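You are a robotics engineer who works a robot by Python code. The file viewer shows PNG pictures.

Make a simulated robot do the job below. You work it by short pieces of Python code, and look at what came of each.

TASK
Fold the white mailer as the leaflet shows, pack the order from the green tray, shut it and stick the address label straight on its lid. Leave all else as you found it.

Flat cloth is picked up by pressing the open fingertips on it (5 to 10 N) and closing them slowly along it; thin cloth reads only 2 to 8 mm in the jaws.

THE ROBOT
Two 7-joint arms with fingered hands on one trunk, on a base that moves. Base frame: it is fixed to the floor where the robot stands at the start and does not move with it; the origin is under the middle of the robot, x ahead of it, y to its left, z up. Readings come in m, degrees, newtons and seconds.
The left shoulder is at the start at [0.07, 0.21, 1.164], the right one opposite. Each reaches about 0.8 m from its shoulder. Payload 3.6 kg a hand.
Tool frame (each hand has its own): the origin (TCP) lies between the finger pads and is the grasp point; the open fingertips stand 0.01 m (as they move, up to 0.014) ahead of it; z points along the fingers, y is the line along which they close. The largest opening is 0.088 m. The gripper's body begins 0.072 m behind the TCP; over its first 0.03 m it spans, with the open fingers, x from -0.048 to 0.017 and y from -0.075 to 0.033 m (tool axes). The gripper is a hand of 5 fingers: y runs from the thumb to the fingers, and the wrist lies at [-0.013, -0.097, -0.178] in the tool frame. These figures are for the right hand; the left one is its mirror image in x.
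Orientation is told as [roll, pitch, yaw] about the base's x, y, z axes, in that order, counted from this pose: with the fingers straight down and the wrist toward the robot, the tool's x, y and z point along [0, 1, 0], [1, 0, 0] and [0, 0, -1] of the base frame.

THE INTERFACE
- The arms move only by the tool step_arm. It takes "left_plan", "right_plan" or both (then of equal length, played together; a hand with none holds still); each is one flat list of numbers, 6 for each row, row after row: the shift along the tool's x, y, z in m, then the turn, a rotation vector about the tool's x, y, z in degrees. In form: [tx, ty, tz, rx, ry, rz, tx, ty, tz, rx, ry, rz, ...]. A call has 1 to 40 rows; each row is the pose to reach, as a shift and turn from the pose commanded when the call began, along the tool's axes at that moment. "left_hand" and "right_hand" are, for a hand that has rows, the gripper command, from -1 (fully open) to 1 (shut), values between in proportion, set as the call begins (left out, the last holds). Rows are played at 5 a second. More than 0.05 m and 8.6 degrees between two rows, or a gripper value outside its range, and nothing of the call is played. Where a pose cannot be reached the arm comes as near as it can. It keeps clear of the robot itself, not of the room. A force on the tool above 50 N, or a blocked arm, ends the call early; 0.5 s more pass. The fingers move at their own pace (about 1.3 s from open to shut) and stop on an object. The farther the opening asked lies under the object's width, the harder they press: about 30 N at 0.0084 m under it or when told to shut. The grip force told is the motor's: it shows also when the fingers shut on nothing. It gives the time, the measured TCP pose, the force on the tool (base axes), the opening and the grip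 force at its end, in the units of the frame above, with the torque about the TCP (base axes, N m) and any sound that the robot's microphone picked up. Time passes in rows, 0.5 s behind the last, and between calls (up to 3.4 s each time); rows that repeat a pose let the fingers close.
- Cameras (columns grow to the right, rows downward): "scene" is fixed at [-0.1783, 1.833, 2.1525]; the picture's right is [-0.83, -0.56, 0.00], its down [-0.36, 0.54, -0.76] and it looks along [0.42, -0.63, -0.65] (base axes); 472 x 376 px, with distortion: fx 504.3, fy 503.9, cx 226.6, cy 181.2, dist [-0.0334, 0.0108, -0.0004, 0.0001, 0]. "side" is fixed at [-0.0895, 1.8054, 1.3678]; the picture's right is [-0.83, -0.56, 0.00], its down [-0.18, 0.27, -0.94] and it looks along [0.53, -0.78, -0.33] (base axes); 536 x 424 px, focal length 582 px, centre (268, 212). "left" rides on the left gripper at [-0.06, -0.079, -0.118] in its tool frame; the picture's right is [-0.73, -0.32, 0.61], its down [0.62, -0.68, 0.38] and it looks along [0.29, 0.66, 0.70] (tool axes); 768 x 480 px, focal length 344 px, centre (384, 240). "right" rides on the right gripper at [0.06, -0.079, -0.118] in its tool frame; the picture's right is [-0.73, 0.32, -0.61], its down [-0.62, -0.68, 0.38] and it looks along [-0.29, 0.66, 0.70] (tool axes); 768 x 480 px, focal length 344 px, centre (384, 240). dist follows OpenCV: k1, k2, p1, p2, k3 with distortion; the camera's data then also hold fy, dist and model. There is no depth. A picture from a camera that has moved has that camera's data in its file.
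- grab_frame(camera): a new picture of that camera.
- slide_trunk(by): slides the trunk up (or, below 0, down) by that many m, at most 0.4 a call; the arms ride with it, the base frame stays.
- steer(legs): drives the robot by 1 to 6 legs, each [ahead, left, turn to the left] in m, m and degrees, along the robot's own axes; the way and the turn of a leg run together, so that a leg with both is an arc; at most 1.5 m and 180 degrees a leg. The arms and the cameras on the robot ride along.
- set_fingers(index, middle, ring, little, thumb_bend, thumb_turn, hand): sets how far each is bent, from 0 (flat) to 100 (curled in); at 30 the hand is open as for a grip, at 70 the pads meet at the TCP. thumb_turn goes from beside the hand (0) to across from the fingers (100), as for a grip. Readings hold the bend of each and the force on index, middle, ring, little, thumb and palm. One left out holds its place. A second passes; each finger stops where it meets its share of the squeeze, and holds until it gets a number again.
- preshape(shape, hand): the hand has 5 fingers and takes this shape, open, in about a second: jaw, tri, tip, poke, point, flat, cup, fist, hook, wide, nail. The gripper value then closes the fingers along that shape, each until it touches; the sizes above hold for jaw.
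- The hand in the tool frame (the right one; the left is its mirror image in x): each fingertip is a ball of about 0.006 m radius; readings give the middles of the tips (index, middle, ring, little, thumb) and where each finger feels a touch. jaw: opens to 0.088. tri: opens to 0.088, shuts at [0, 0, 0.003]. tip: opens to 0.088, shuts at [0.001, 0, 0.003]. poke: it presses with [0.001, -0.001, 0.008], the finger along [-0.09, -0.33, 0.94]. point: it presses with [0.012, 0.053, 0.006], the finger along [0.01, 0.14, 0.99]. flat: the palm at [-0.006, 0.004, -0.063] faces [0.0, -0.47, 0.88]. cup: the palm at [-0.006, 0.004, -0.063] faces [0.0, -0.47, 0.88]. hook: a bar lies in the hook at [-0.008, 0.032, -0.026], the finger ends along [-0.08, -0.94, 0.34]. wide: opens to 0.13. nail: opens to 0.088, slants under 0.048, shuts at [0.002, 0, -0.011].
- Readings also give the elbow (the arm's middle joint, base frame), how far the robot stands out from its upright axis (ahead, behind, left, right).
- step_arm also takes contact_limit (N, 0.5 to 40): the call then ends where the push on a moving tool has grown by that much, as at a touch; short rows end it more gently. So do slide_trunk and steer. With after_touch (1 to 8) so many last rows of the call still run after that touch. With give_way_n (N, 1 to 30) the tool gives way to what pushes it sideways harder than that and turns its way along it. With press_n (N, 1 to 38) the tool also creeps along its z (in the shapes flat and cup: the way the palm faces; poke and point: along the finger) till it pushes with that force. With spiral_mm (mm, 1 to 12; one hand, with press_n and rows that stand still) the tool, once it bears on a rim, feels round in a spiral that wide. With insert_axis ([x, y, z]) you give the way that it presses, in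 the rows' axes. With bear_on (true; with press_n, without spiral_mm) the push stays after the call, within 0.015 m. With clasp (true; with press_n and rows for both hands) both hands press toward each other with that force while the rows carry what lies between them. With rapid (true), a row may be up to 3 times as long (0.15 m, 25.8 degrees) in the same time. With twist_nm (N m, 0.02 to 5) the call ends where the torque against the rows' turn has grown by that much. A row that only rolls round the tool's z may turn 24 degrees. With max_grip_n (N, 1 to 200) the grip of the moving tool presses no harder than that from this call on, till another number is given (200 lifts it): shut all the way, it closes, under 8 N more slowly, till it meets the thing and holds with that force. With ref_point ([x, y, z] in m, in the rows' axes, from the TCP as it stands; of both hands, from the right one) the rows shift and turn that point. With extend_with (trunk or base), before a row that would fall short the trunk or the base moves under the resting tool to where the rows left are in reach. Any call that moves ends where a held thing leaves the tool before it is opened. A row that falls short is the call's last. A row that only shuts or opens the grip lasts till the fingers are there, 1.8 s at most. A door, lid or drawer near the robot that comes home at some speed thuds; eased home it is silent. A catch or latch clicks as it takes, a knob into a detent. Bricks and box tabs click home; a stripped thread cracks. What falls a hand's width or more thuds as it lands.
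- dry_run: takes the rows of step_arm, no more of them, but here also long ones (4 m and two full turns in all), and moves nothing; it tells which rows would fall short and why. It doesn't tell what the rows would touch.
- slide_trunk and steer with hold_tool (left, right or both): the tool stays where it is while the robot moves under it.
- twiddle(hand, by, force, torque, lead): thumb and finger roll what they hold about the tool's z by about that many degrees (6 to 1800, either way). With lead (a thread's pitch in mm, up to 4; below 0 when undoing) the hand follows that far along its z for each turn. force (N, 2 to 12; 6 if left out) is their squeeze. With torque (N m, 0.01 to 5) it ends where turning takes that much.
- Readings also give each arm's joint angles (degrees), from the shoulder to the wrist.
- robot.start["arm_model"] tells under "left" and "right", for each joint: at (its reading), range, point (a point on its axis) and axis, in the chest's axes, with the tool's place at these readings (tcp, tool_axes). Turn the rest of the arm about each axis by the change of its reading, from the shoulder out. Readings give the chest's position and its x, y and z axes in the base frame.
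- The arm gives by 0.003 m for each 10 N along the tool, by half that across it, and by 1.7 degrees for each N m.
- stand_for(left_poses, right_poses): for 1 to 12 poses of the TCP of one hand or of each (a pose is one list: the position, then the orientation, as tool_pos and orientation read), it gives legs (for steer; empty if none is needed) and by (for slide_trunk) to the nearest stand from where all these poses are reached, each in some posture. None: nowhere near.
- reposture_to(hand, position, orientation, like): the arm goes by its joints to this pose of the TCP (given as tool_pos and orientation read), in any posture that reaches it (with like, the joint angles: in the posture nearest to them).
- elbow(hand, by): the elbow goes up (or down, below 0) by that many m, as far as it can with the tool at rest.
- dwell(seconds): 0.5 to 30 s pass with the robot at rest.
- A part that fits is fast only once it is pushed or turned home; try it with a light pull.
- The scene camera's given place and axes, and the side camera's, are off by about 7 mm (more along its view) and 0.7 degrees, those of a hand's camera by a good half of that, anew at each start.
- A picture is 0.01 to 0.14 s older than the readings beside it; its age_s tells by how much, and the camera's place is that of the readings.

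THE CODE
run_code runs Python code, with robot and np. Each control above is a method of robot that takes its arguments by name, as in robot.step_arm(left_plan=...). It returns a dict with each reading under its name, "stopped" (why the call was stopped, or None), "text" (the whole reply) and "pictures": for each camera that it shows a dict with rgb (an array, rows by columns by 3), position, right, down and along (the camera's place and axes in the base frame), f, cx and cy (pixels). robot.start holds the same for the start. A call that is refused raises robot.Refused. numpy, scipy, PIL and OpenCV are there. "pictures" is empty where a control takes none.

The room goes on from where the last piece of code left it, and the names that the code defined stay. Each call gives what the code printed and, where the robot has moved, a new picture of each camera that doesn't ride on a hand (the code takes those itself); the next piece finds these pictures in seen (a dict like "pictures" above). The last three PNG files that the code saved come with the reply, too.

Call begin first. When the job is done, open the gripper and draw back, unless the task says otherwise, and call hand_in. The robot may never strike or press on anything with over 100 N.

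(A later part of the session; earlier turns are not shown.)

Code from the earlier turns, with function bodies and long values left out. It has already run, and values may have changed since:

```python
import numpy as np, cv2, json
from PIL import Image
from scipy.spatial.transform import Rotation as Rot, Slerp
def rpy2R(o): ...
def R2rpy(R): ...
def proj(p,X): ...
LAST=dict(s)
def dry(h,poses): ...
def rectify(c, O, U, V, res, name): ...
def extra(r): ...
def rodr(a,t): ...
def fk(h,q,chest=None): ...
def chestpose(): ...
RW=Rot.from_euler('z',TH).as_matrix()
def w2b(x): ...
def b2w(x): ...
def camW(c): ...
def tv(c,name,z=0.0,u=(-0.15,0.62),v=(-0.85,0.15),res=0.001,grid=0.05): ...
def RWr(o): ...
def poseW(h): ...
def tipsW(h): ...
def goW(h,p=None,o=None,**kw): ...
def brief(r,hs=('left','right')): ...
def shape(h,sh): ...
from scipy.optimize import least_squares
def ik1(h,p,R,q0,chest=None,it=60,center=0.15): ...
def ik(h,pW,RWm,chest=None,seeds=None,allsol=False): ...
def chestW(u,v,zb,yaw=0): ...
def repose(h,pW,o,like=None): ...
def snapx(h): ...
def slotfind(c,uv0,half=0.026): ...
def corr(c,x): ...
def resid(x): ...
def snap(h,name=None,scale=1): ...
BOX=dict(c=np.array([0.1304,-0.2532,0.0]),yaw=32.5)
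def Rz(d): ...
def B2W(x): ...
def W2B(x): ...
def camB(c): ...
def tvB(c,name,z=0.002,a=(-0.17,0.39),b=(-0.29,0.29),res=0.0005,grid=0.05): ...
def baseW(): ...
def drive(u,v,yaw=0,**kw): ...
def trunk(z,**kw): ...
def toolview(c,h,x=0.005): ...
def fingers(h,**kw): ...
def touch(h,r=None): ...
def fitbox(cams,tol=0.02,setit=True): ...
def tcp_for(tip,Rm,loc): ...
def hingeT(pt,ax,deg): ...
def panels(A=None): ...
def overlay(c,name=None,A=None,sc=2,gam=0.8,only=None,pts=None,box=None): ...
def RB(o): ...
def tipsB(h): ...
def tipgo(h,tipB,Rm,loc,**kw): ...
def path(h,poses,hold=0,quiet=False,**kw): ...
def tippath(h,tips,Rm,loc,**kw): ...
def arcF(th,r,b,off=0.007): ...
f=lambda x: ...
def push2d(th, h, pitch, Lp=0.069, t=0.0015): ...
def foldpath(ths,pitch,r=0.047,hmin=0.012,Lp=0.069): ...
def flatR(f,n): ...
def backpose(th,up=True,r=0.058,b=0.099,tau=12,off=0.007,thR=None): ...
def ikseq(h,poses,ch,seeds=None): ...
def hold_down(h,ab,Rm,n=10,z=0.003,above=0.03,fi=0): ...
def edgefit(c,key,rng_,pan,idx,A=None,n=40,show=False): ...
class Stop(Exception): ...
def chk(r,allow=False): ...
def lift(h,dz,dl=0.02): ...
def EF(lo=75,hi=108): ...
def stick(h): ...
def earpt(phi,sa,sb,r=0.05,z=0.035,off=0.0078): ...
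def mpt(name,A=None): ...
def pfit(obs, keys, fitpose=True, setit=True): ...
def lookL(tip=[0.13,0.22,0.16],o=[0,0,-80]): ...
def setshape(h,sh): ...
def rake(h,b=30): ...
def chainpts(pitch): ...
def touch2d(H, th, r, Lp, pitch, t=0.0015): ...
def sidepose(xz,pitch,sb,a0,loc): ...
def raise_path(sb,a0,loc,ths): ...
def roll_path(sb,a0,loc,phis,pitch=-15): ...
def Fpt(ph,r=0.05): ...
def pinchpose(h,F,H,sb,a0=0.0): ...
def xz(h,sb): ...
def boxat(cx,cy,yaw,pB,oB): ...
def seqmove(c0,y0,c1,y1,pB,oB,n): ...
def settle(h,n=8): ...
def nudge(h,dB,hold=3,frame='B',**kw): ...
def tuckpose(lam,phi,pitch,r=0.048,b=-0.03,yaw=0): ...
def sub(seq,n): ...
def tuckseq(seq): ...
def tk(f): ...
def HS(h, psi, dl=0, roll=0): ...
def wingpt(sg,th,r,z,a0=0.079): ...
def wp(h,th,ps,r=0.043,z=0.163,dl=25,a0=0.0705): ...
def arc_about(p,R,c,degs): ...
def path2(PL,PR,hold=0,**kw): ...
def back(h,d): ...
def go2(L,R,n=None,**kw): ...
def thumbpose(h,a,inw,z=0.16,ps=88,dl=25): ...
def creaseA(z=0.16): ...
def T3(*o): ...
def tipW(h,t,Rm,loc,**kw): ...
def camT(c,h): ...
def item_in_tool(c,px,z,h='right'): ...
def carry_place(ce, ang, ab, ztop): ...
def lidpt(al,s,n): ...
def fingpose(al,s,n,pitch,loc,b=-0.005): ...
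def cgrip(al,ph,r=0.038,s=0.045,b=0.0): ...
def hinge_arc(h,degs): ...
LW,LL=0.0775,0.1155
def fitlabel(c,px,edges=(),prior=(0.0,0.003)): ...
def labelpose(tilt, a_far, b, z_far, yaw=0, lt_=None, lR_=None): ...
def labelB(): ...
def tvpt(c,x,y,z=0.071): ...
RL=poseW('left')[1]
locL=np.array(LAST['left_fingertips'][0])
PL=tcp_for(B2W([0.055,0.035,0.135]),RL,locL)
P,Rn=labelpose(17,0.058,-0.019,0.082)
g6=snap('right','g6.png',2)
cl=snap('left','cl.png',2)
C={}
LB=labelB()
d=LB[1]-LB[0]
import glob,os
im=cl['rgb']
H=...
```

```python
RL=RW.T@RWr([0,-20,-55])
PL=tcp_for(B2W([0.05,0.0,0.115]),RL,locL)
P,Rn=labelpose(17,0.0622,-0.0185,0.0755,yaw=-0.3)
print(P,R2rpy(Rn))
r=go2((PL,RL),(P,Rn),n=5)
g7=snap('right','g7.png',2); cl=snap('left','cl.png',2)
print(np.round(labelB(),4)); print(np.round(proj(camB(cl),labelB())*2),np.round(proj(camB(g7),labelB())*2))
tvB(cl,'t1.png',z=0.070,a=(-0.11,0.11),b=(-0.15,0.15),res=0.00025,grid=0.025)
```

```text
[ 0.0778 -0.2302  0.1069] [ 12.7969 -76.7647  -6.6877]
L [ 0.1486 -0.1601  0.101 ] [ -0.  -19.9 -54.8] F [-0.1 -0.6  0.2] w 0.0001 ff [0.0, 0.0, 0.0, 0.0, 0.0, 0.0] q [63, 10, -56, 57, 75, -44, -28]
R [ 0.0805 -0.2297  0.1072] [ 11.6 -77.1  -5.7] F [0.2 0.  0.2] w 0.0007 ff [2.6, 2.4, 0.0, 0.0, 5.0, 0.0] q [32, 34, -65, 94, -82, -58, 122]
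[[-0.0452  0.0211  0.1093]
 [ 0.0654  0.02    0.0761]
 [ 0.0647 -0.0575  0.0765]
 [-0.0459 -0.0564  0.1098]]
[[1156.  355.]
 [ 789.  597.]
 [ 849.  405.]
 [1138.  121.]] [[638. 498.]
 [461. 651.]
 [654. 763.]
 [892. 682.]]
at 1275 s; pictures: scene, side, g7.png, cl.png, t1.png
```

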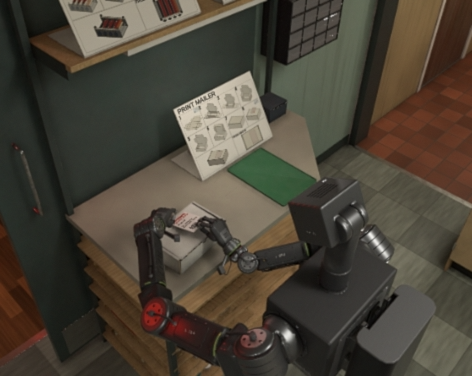

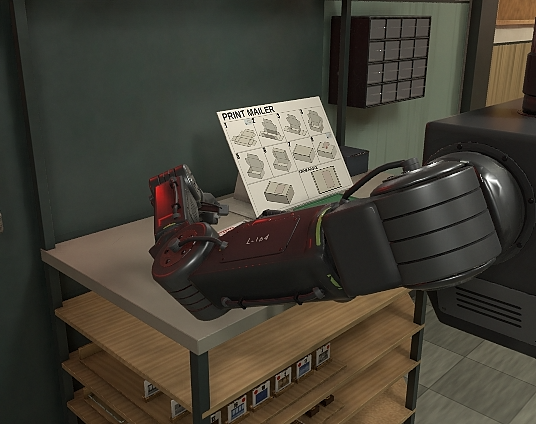

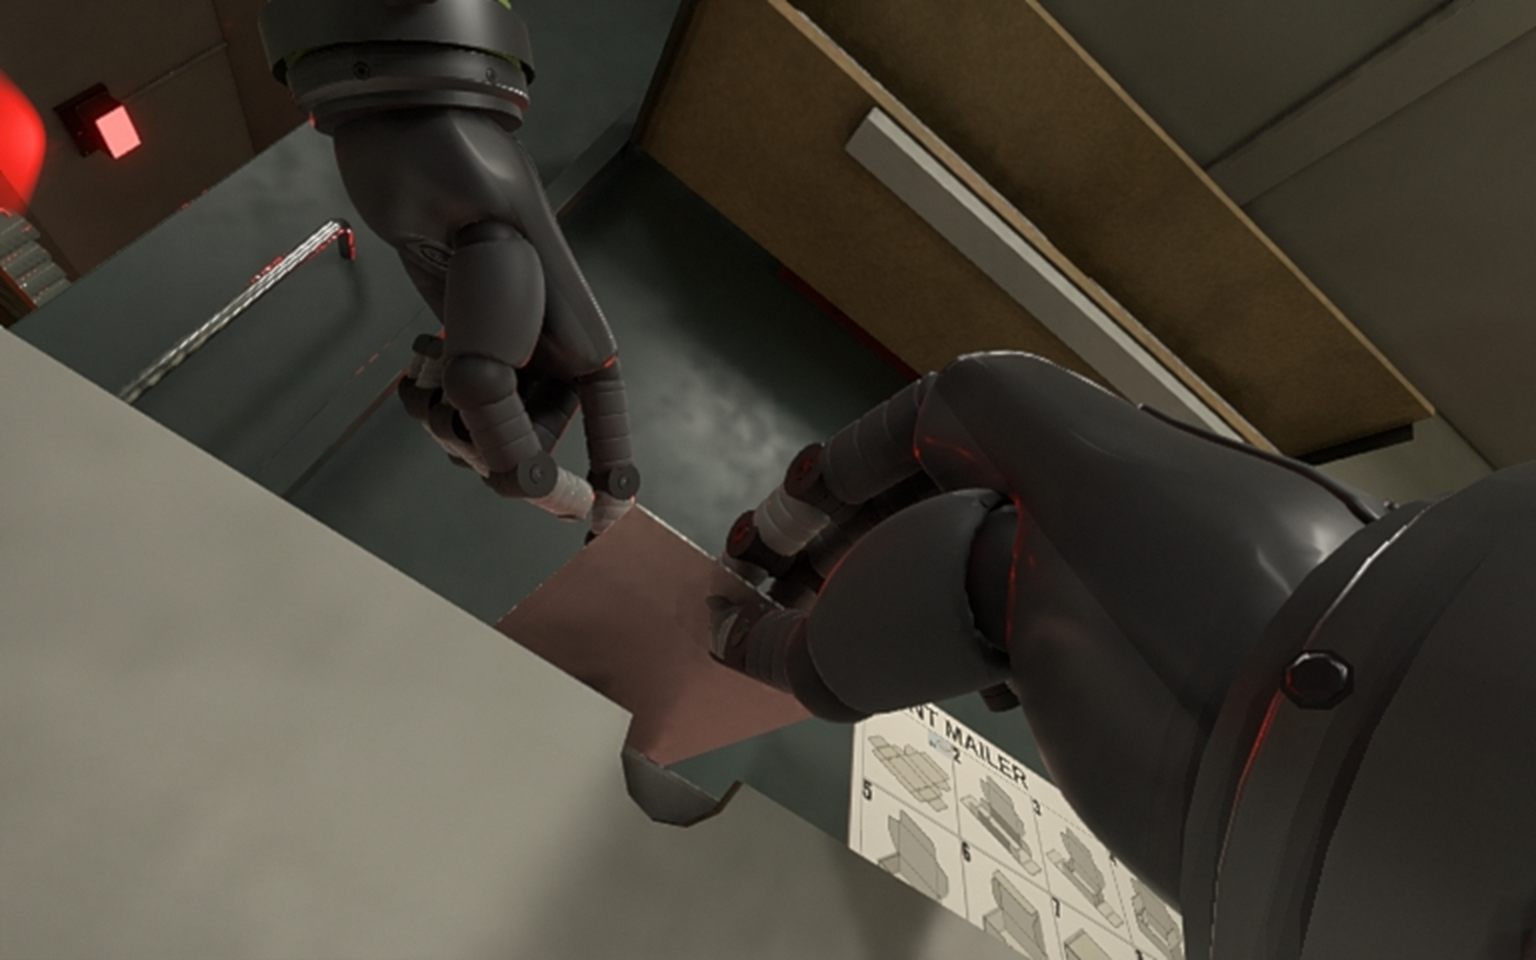

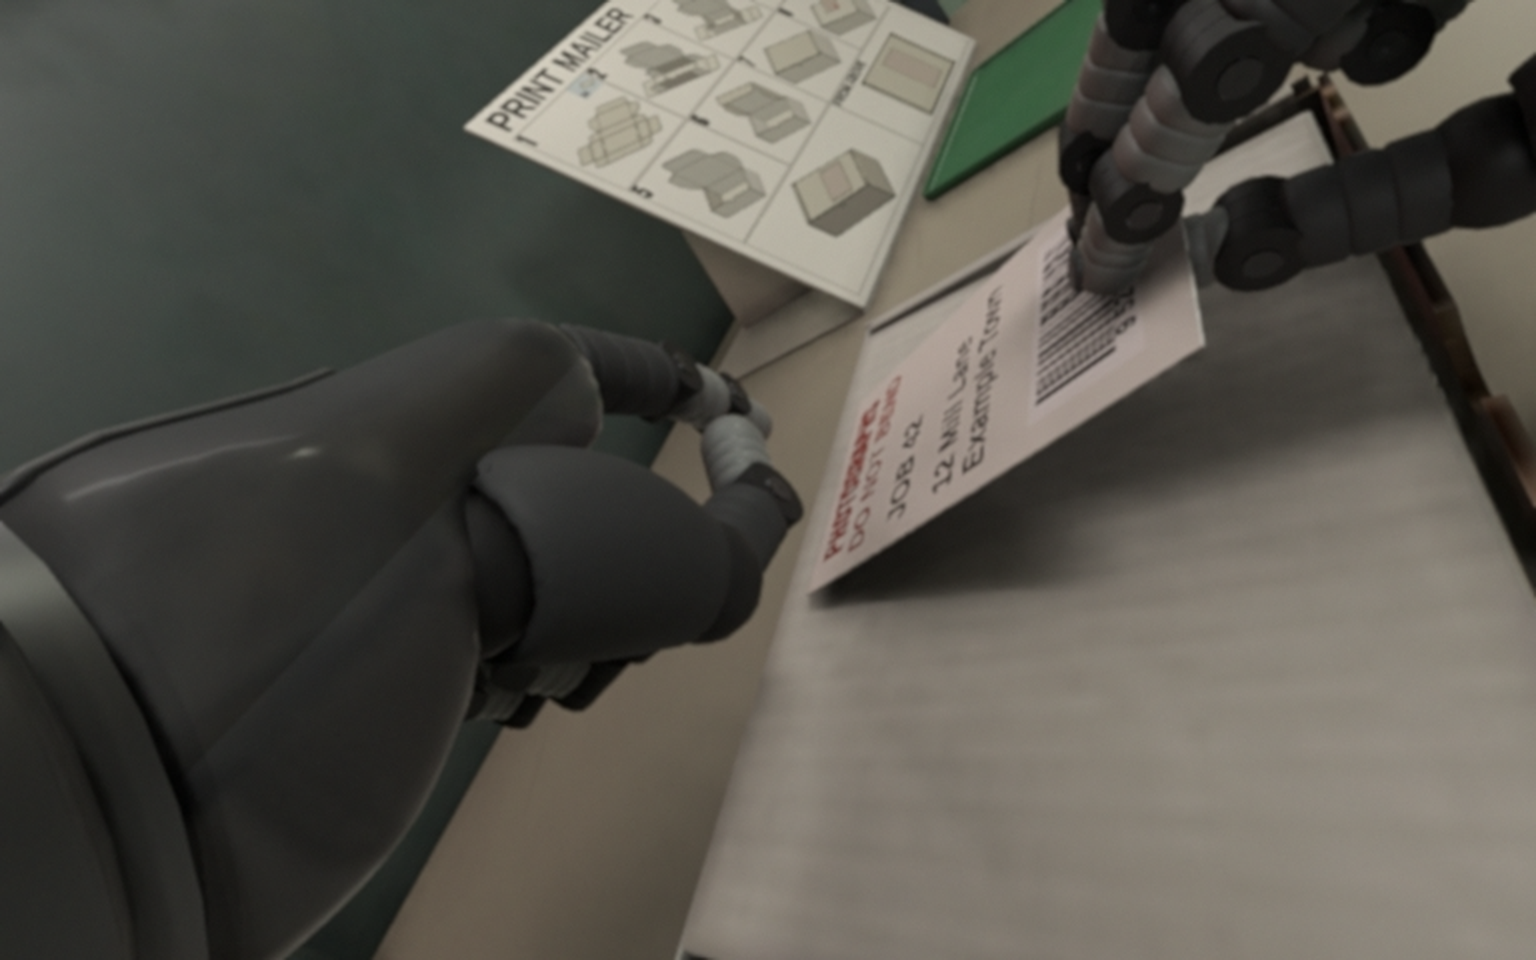

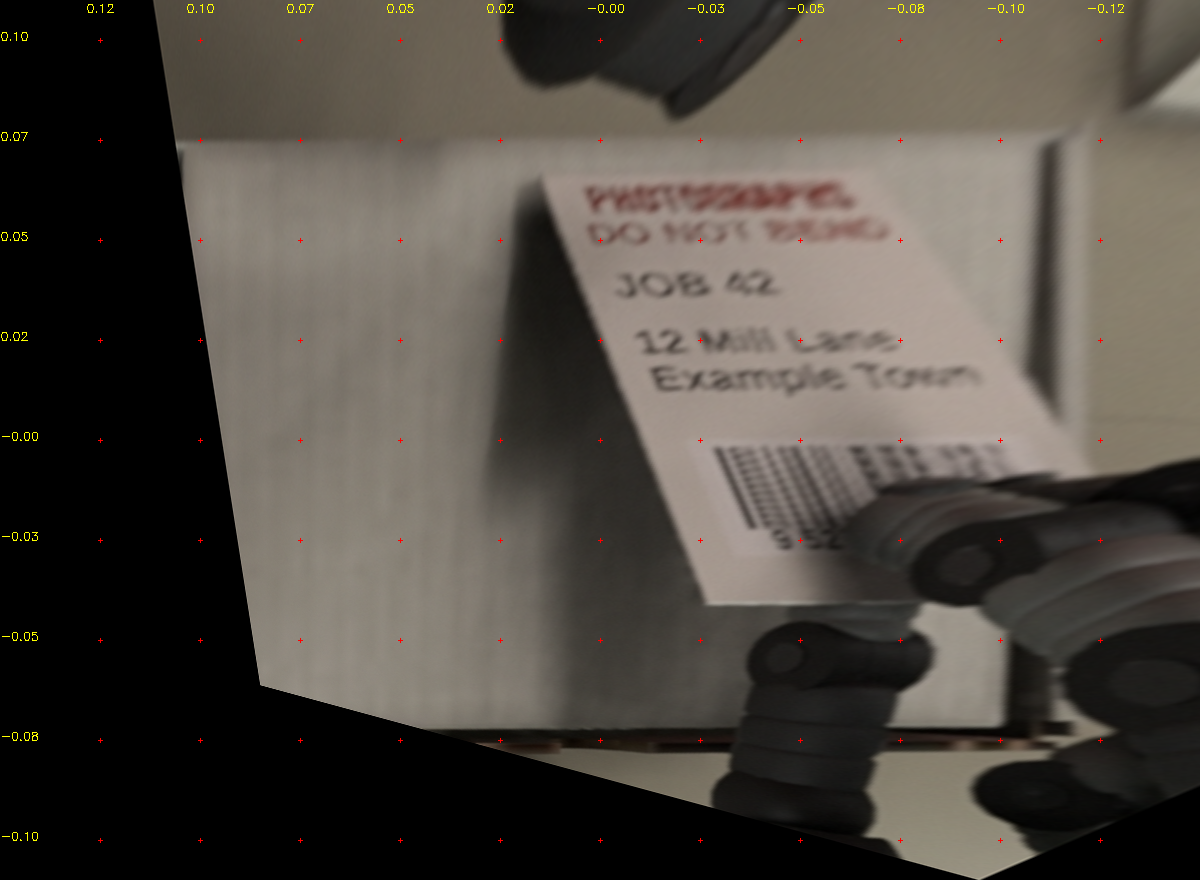

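```python
for o in ([0,-10,-55],[0,-12,-52],[0,-8,-50]):
    Rm=RW.T@RWr(o)
    print(o,[dry('left',[(w2b(tcp_for(B2W(tb),Rm,locL)),RW@Rm)])['text'][:22] for tb in ([0.05,-0.015,0.072],)])
RL=RW.T@RWr([0,-10,-55])
PL=tcp_for(B2W([0.05,-0.012,0.105]),RL,locL)
p,Rm=poseW('right')
P=p+Rz(BOX['yaw'])@np.array([-0.0025,0,-0.0065])
r=go2((PL,RL),(P,Rm),n=5)
g7=snap('right','g7.png',2); cl=snap('left','cl.png',2)
print(np.round(labelB(),4)); print(tipsB('left'))
tvB(cl,'t1.png',z=0.070,a=(-0.11,0.11),b=(-0.15,0.15),res=0.00025,grid=0.025)
```

```text
[0, -10, -55] ['every row is in reach\n']
[0, -12, -52] ['every row is in reach\n']
[0, -8, -50] ['every row is in reach\n']
L [ 0.1499 -0.1688  0.0946] [  0.1 -10.2 -55.1] F [-0.7 -0.6 -0.1] w 0.0001 ff [0.0, 0.0, 0.1, 0.0, 0.0, 0.1] q [69, 4, -59, 48, 73, -52, -25]
R [ 0.0758 -0.2303  0.0986] [ 11.7 -77.   -5.9] F [-0.1  0.4 -0.4] w 0.0 ff [2.9, 2.6, 0.0, 0.0, 5.4, 0.0] q [32, 33, -66, 93, -83, -59, 123]
[[-0.0499  0.021   0.1008]
 [ 0.0607  0.0197  0.0673]
 [ 0.0599 -0.0578  0.0677]
 [-0.0506 -0.0565  0.1012]]
[[ 0.0512 -0.0124  0.1033]
 [ 0.0362  0.0537  0.1424]
 [ 0.0453  0.0622  0.1452]
 [ 0.0544  0.0686  0.1483]
 [ 0.0343  0.0108  0.1221]]
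at 1277 s; pictures: scene, side, g7.png, cl.png, t1.png
```

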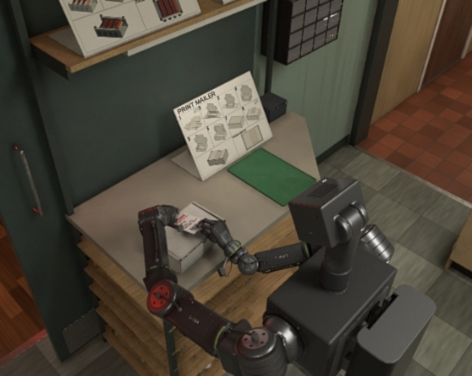

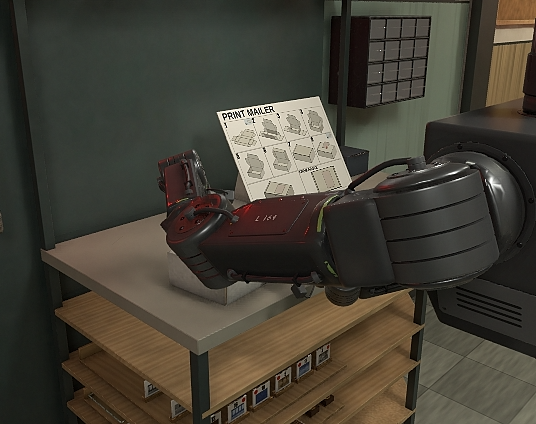

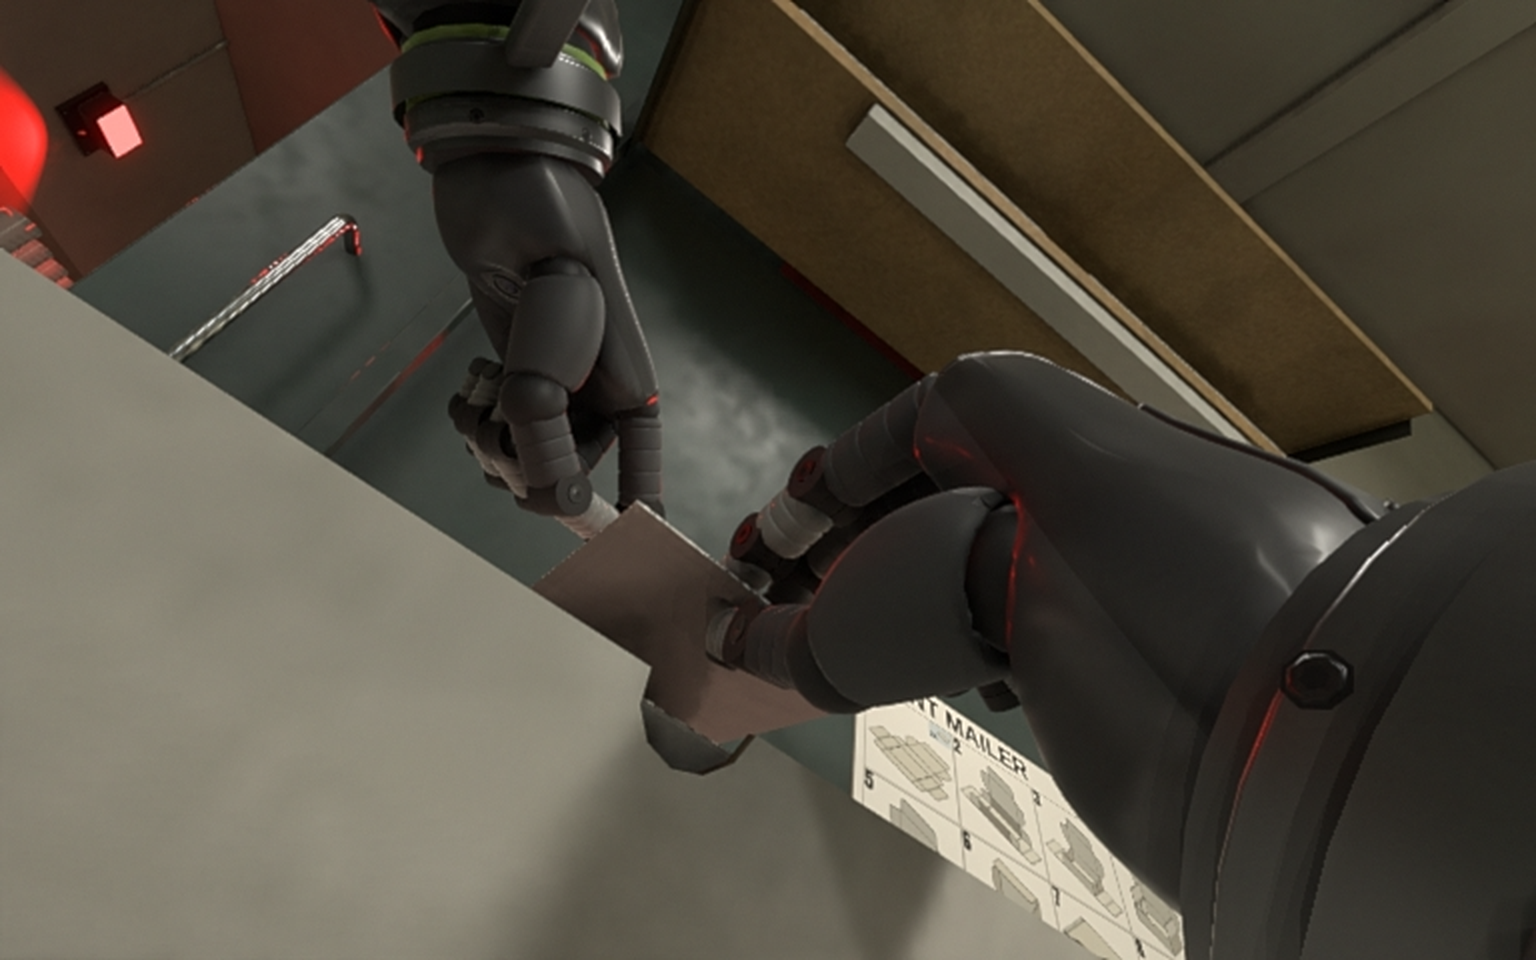

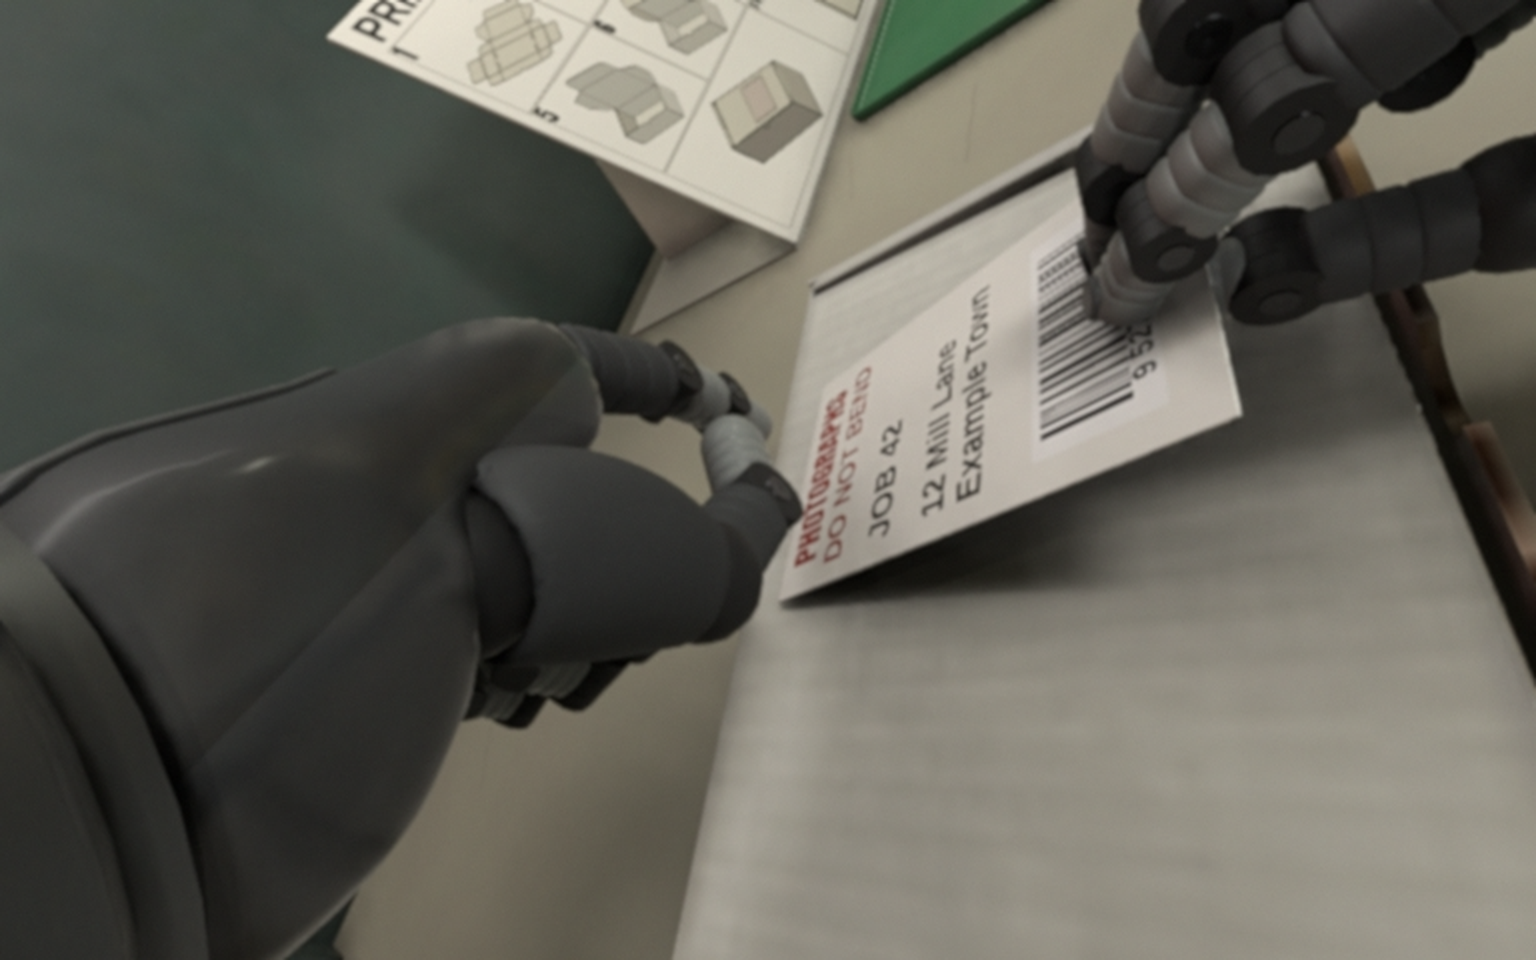

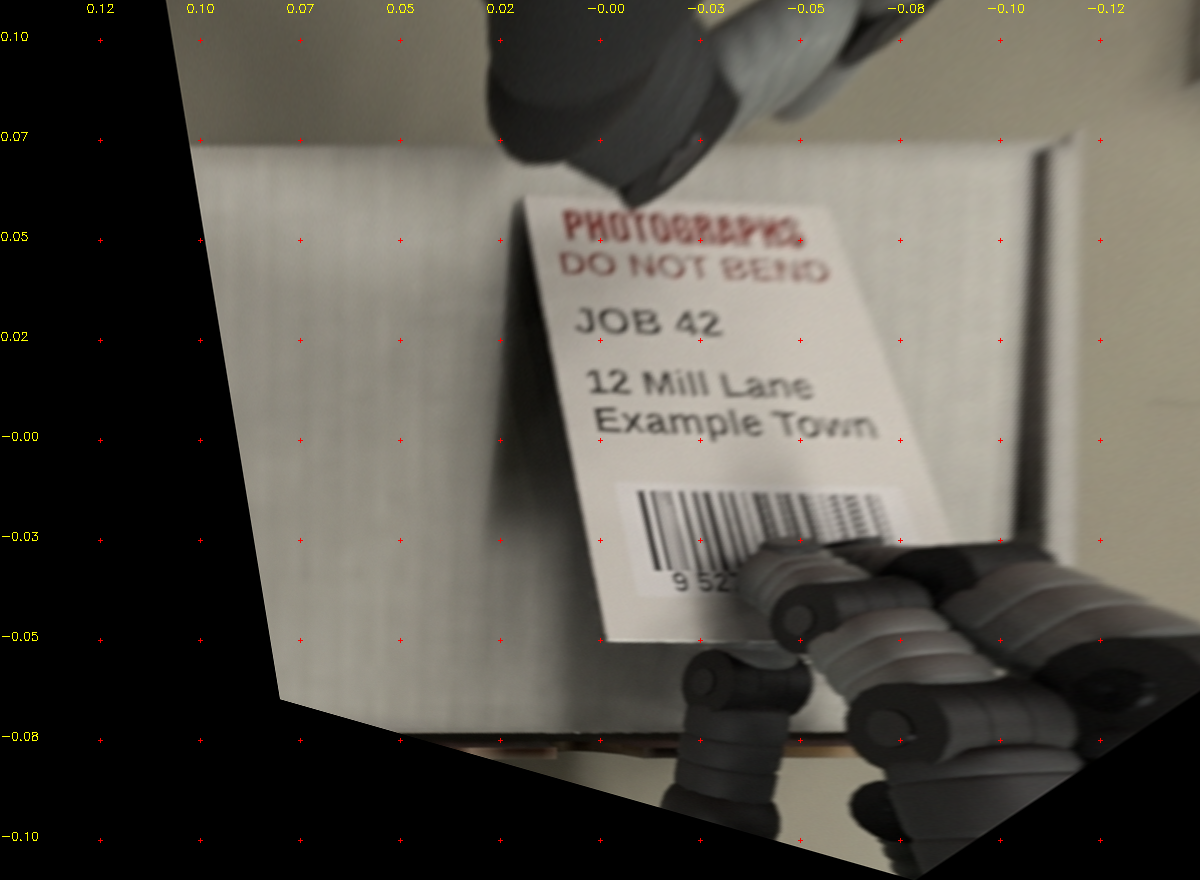

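```python
LC2=np.array([[-LL/2,LW/2,0],[LL/2,LW/2,0],[LL/2,-LW/2,0],[-LL/2,-LW/2,0]])
def fitlab(obs,x0=(0,-19,85,0,15,0),zpr=None):
    def X_(x): return LC2@Rot.from_euler('xyz',x[3:6],degrees=True).as_matrix().T+x[:3]/1000
    def f(x):
        X=X_(x); e=[]
        for k,(c,px,edges) in enumerate(obs):
            off=x[6:9]/1000 if k>0 else 0
            uv=proj(camB(c),X+off)*2
            for i,p in px.items(): e+=list(uv[i]-np.array(p))
            for i,j,p in edges:
                d=uv[j]-uv[i]; d/=np.linalg.norm(d); e.append(d[0]*(p[1]-uv[i][1])-d[1]*(p[0]-uv[i][0]))
        e+=list(x[6:9]*0.3)
        return np.array(e)
    so=least_squares(f,np.r_[x0,0,0,0].astype(float)); print('label',np.round(so.x,1),'res',np.round(so.fun,1)); print(np.round(X_(so.x),4)); return so.x
def zoom(c,x,y,r=20,k=10,gam=0.8):
    x0,y0=int(x/2)-r,int(y/2)-r; im=c['rgb'][max(y0,0):y0+2*r,max(x0,0):x0+2*r].astype(float); im=(im-im.min())/(np.ptp(im)+1)*255
    im=cv2.resize(im.astype(np.uint8),(2*r*k,2*r*k),interpolation=cv2.INTER_CUBIC); cv2.drawMarker(im,(int((x/2-x0)*k),int((y/2-y0)*k)),(255,0,0),cv2.MARKER_CROSS,9,1); return im
Image.fromarray(np.hstack([zoom(cl,1241,414),zoom(cl,779,601),zoom(cl,826,384),zoom(cl,1070,209)])).save('z.png')
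oL=(cl,{0:(1241,414),1:(779,601),2:(826,384)},[(2,3,(1070,209)),(0,3,(1211,272))])
oR=(g7,{0:(638,501)},[(0,1,(535,584)),(0,3,(725,569)),(2,3,(755,737)),(2,3,(825,715))])
fitlab([oL]); fitlab([oL,oR]);
```

```text
label [  2.3 -18.8  83.5   2.6  13.3   0.1   0.    0.    0. ] res [ 0.6  0.6 -0.4 -1.9  0.7  2.4  1.4  0.2  0.   0.   0. ]
[[-0.0535  0.0198  0.0984]
 [ 0.0589  0.0199  0.0719]
 [ 0.0582 -0.0575  0.0685]
 [-0.0542 -0.0576  0.095 ]]
label [  2.1 -18.4  84.    2.6  13.6  -0.1   3.6   0.4   0.7] res [ 0.1  1.  -0.4 -1.5  1.5  2.2  2.2 -0.3  0.3 -0.1 -0.4 -0.2  2.3 -2.3  1.1  0.1  0.2]
[[-0.0536  0.0204  0.0992]
 [ 0.0587  0.0202  0.0721]
 [ 0.0577 -0.0573  0.0687]
 [-0.0546 -0.057   0.0959]]
at 1277 s; pictures: z.png
```

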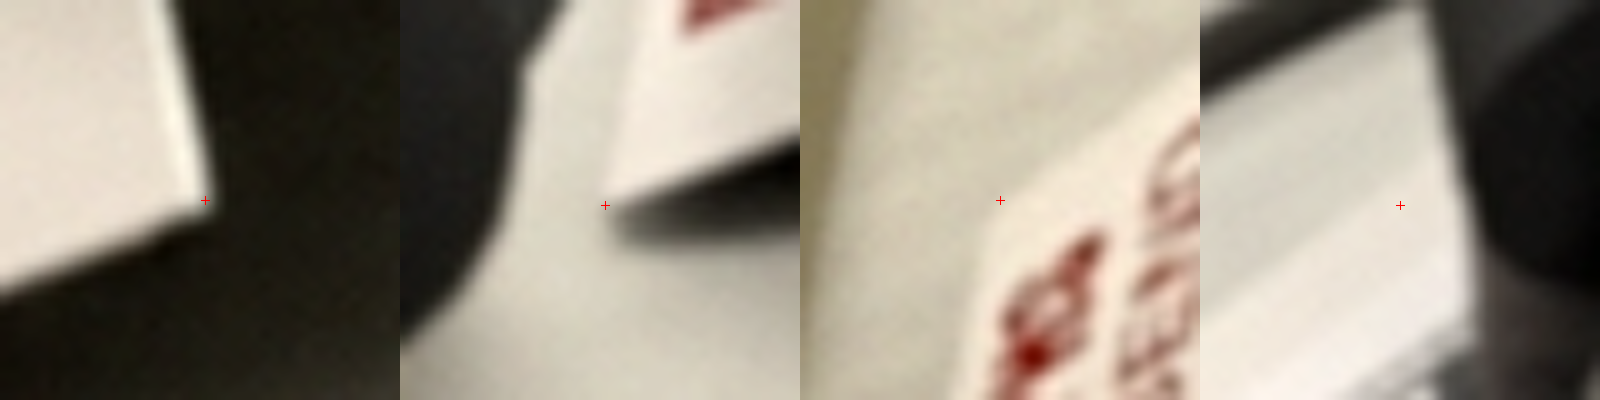

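```python
print({k:LAST[k] for k in LAST if k.startswith('right') and ('bend' in k or 'finger' in k)})
locL=np.array(LAST['left_fingertips'][0])
tipgo('left',[0.050,-0.015,0.086],RL,locL,dl=0.01,quiet=True)
r=tipgo('left',[0.050,-0.015,0.072],RL,locL,dl=0.002,contact_limit=1.5)
print(r['stopped'],tipsB('left')[0])
r=goW('left',hold=5,press_n=3,bear_on=True); print(tipsB('left')[0]); brief(r,('right',))
g7=snap('right','g7.png',2); cl=snap('left','cl.png',2)
tvB(cl,'t1.png',z=0.070,a=(-0.11,0.11),b=(-0.15,0.15),res=0.00025,grid=0.025)
```

```text
{'right_bend': [71.0, 71.0, 100.0, 100.0, 70.0, 100.0], 'right_finger forces': [2.9, 2.6, 0.0, 0.0, 5.4, 0.0], 'right_fingertips': [[0.0058, 0.0041, 0.002], [-0.0079, 0.0036, 0.003], [-0.0212, -0.0046, -0.0556], [-0.0313, -0.0038, -0.058], [0.0005, -0.004, 0.0025]]}
L [ 0.149  -0.1703  0.07  ] [  0.2 -10.4 -55. ] F [-0.9  0.3  1.6] w 0.0001 ff [1.3, 0.0, 0.0, 0.0, 0.1, 0.0] q [67, 3, -58, 44, 73, -49, -29]
  >> stopped in row 8 (left hand): the force on the tool changed by as much as was asked; the commanded pose now lies on the row's line, as far along as the tool got
stopped in row 8 (left hand): the force on the tool changed by as much as was asked; the commanded pose now lies on the row's line, as far along as the tool got [ 0.0508 -0.0151  0.0797]
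L [ 0.1489 -0.1698  0.0684] [ -0.1 -10.1 -54.9] F [-0.4 -1.9  3.3] w 0.0001 ff [3.2, 0.0, 0.1, 0.0, 0.0, 0.0] q [67, 2, -58, 44, 73, -49, -29]
[ 0.0508 -0.0147  0.0779]
R [ 0.0758 -0.2302  0.0987] [ 11.6 -77.   -5.7] F [-0.2 -0.4  0. ] w 0.0 ff [2.1, 3.3, 0.0, 0.1, 5.5, 0.0] q [32, 33, -66, 93, -83, -59, 123]
at 1282 s; pictures: scene, side, g7.png, cl.png, t1.png
```

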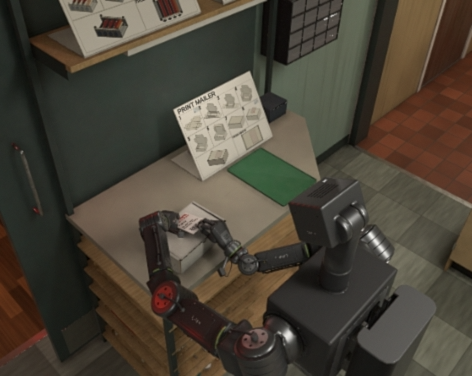

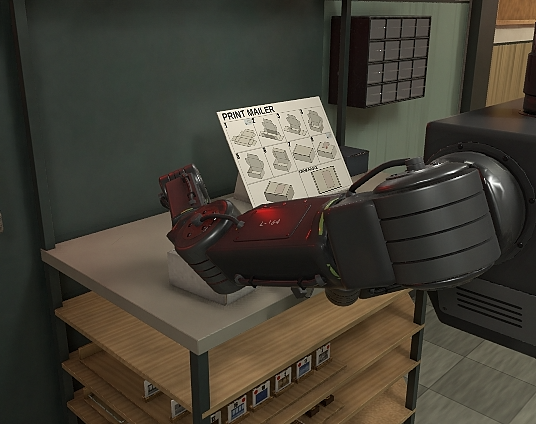

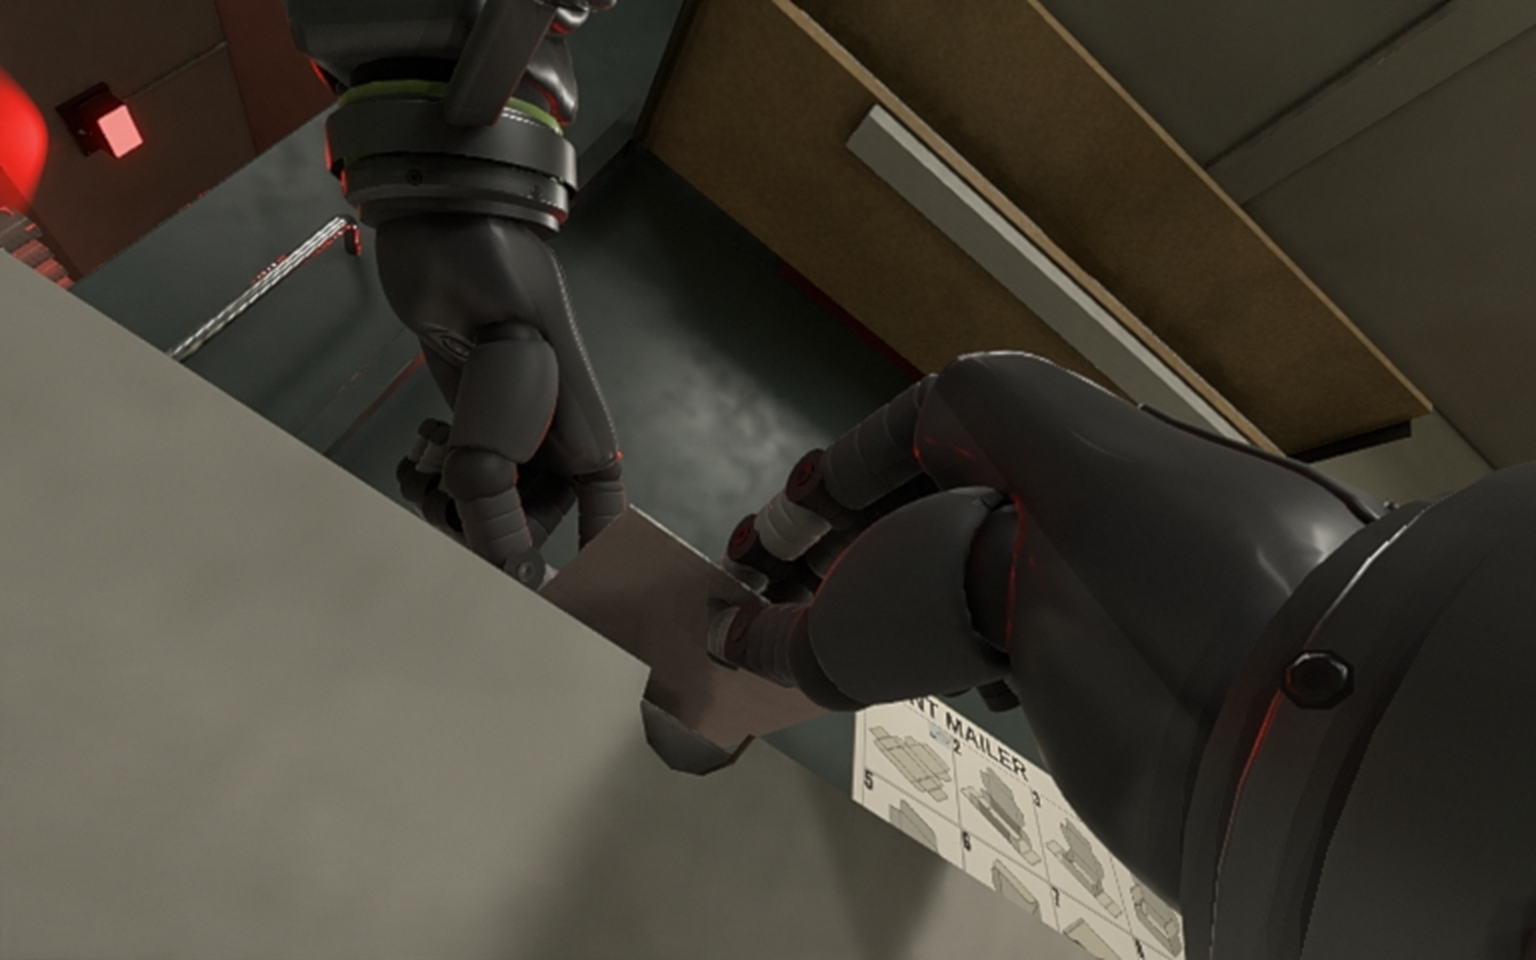

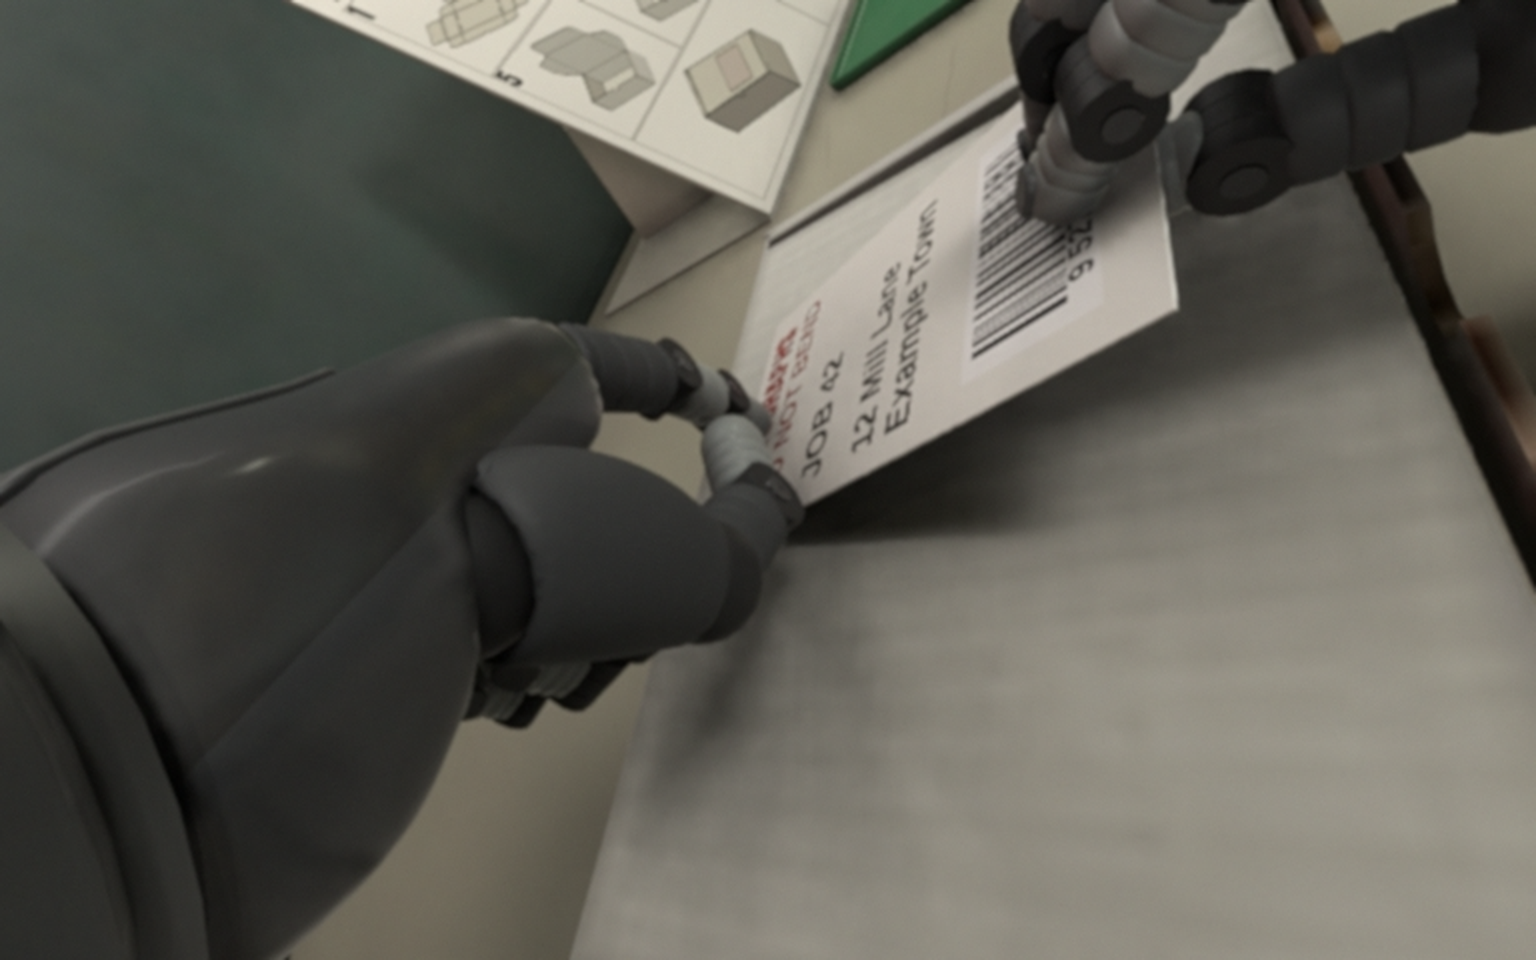

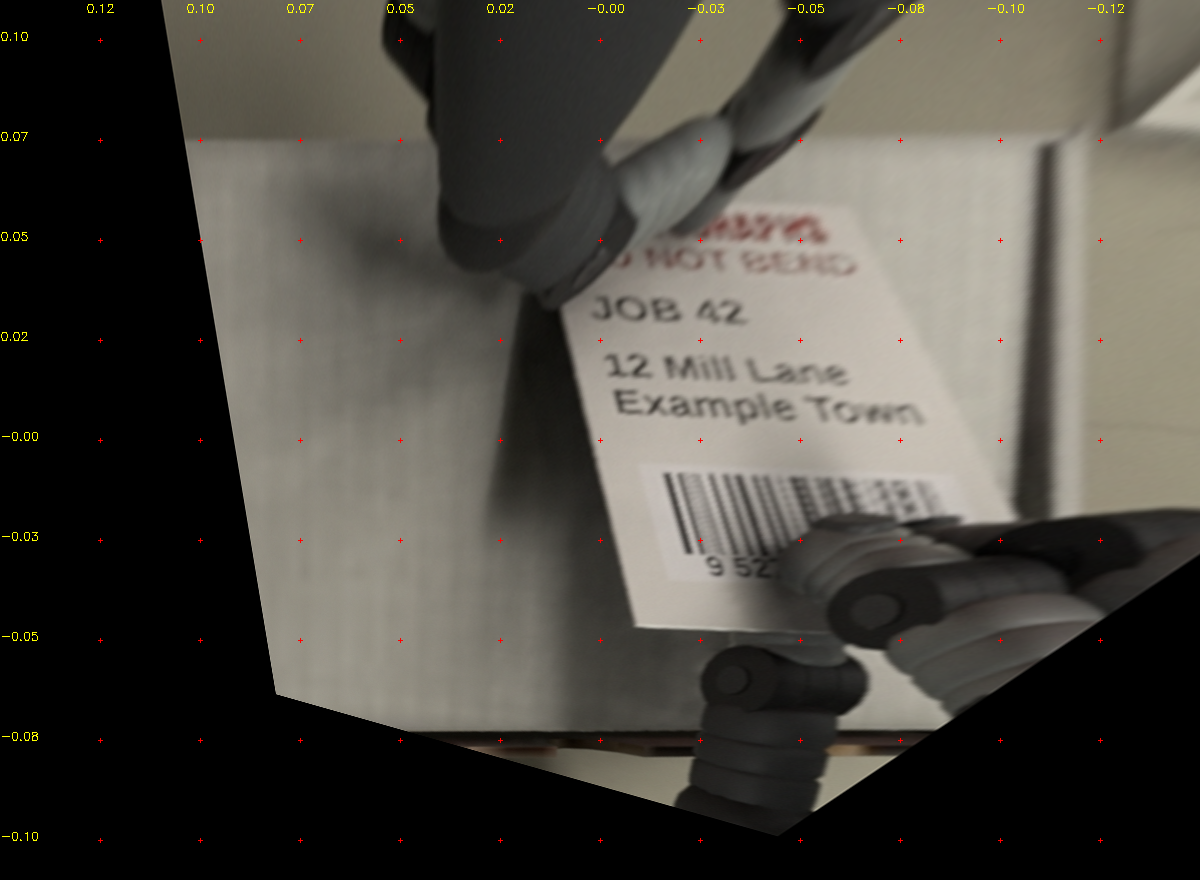

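```python
Image.fromarray(np.vstack([np.hstack([zoom(cl,1178,309),zoom(cl,815,502),zoom(cl,779,321),zoom(cl,1000,141)]),np.hstack([zoom(cl,1161,165),zoom(g7,629,506),zoom(g7,548,583),zoom(g7,800,724)])])).save('z.png')
oL=(cl,{0:(1178,309),2:(779,321)},[(0,1,(815,502)),(2,3,(1000,141)),(0,3,(1161,165))])
oR=(g7,{0:(629,506)},[(0,1,(548,583)),(0,3,(715,565)),(2,3,(755,738)),(2,3,(800,724))])
fitlab([oL]); fitlab([oL,oR]);
```

```text
label [  4.4 -24.9  80.    0.4  12.9  -1.6   0.    0.    0. ] res [ 2.6  2.1  3.1  4.6 -5.1  3.3  1.5  0.   0.   0. ]
[[-0.0508  0.0154  0.0931]
 [ 0.0618  0.0123  0.0674]
 [ 0.0595 -0.0652  0.0669]
 [-0.053  -0.062   0.0927]]
label [  3.7 -23.3  81.3   0.6  13.4  -2.1   0.4   4.3   2.8] res [ 1.4  2.7  4.   4.4 -4.7  4.5  0.1  2.1  0.3 -2.3 -1.5  0.8 -0.8  0.1  1.3  0.8]
[[-0.051   0.0175  0.0951]
 [ 0.0613  0.0134  0.0684]
 [ 0.0583 -0.064   0.0676]
 [-0.054  -0.06    0.0943]]
at 1282 s; pictures: z.png
```

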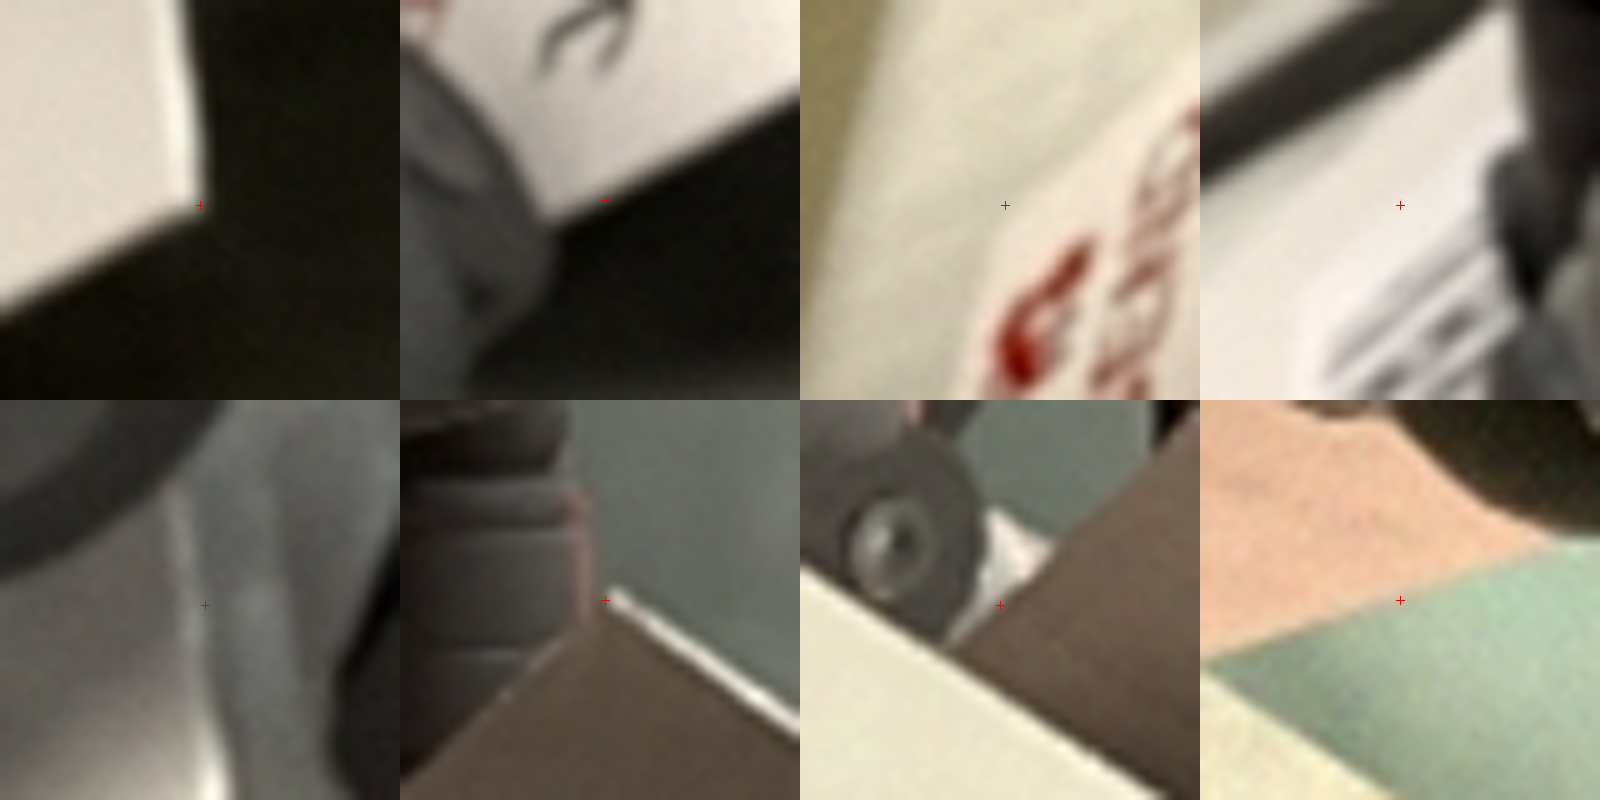

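```python
r=tipgo('left',[0.05,-0.012,0.105],RL,locL,dl=0.008); brief(r,('right',))
g7=snap('right','g7.png',2); cl=snap('left','cl.png',2)
tvB(cl,'t1.png',z=0.070,a=(-0.11,0.11),b=(-0.15,0.15),res=0.00025,grid=0.025)
```

```text
L [ 0.1517 -0.1696  0.0959] [ -0.1  -9.8 -55. ] F [-0.7 -0.2  0.2] w 0.0001 ff [0.1, 0.0, 0.0, 0.1, 0.1, 0.1] q [69, 3, -58, 46, 73, -52, -26]
R [ 0.0759 -0.2302  0.0987] [ 11.6 -76.9  -5.7] F [ 0.3 -0.1  0. ] w 0.0 ff [2.7, 3.0, 0.0, 0.0, 5.7, 0.1] q [32, 33, -66, 93, -83, -59, 123]
at 1284 s; pictures: scene, side, g7.png, cl.png, t1.png
```

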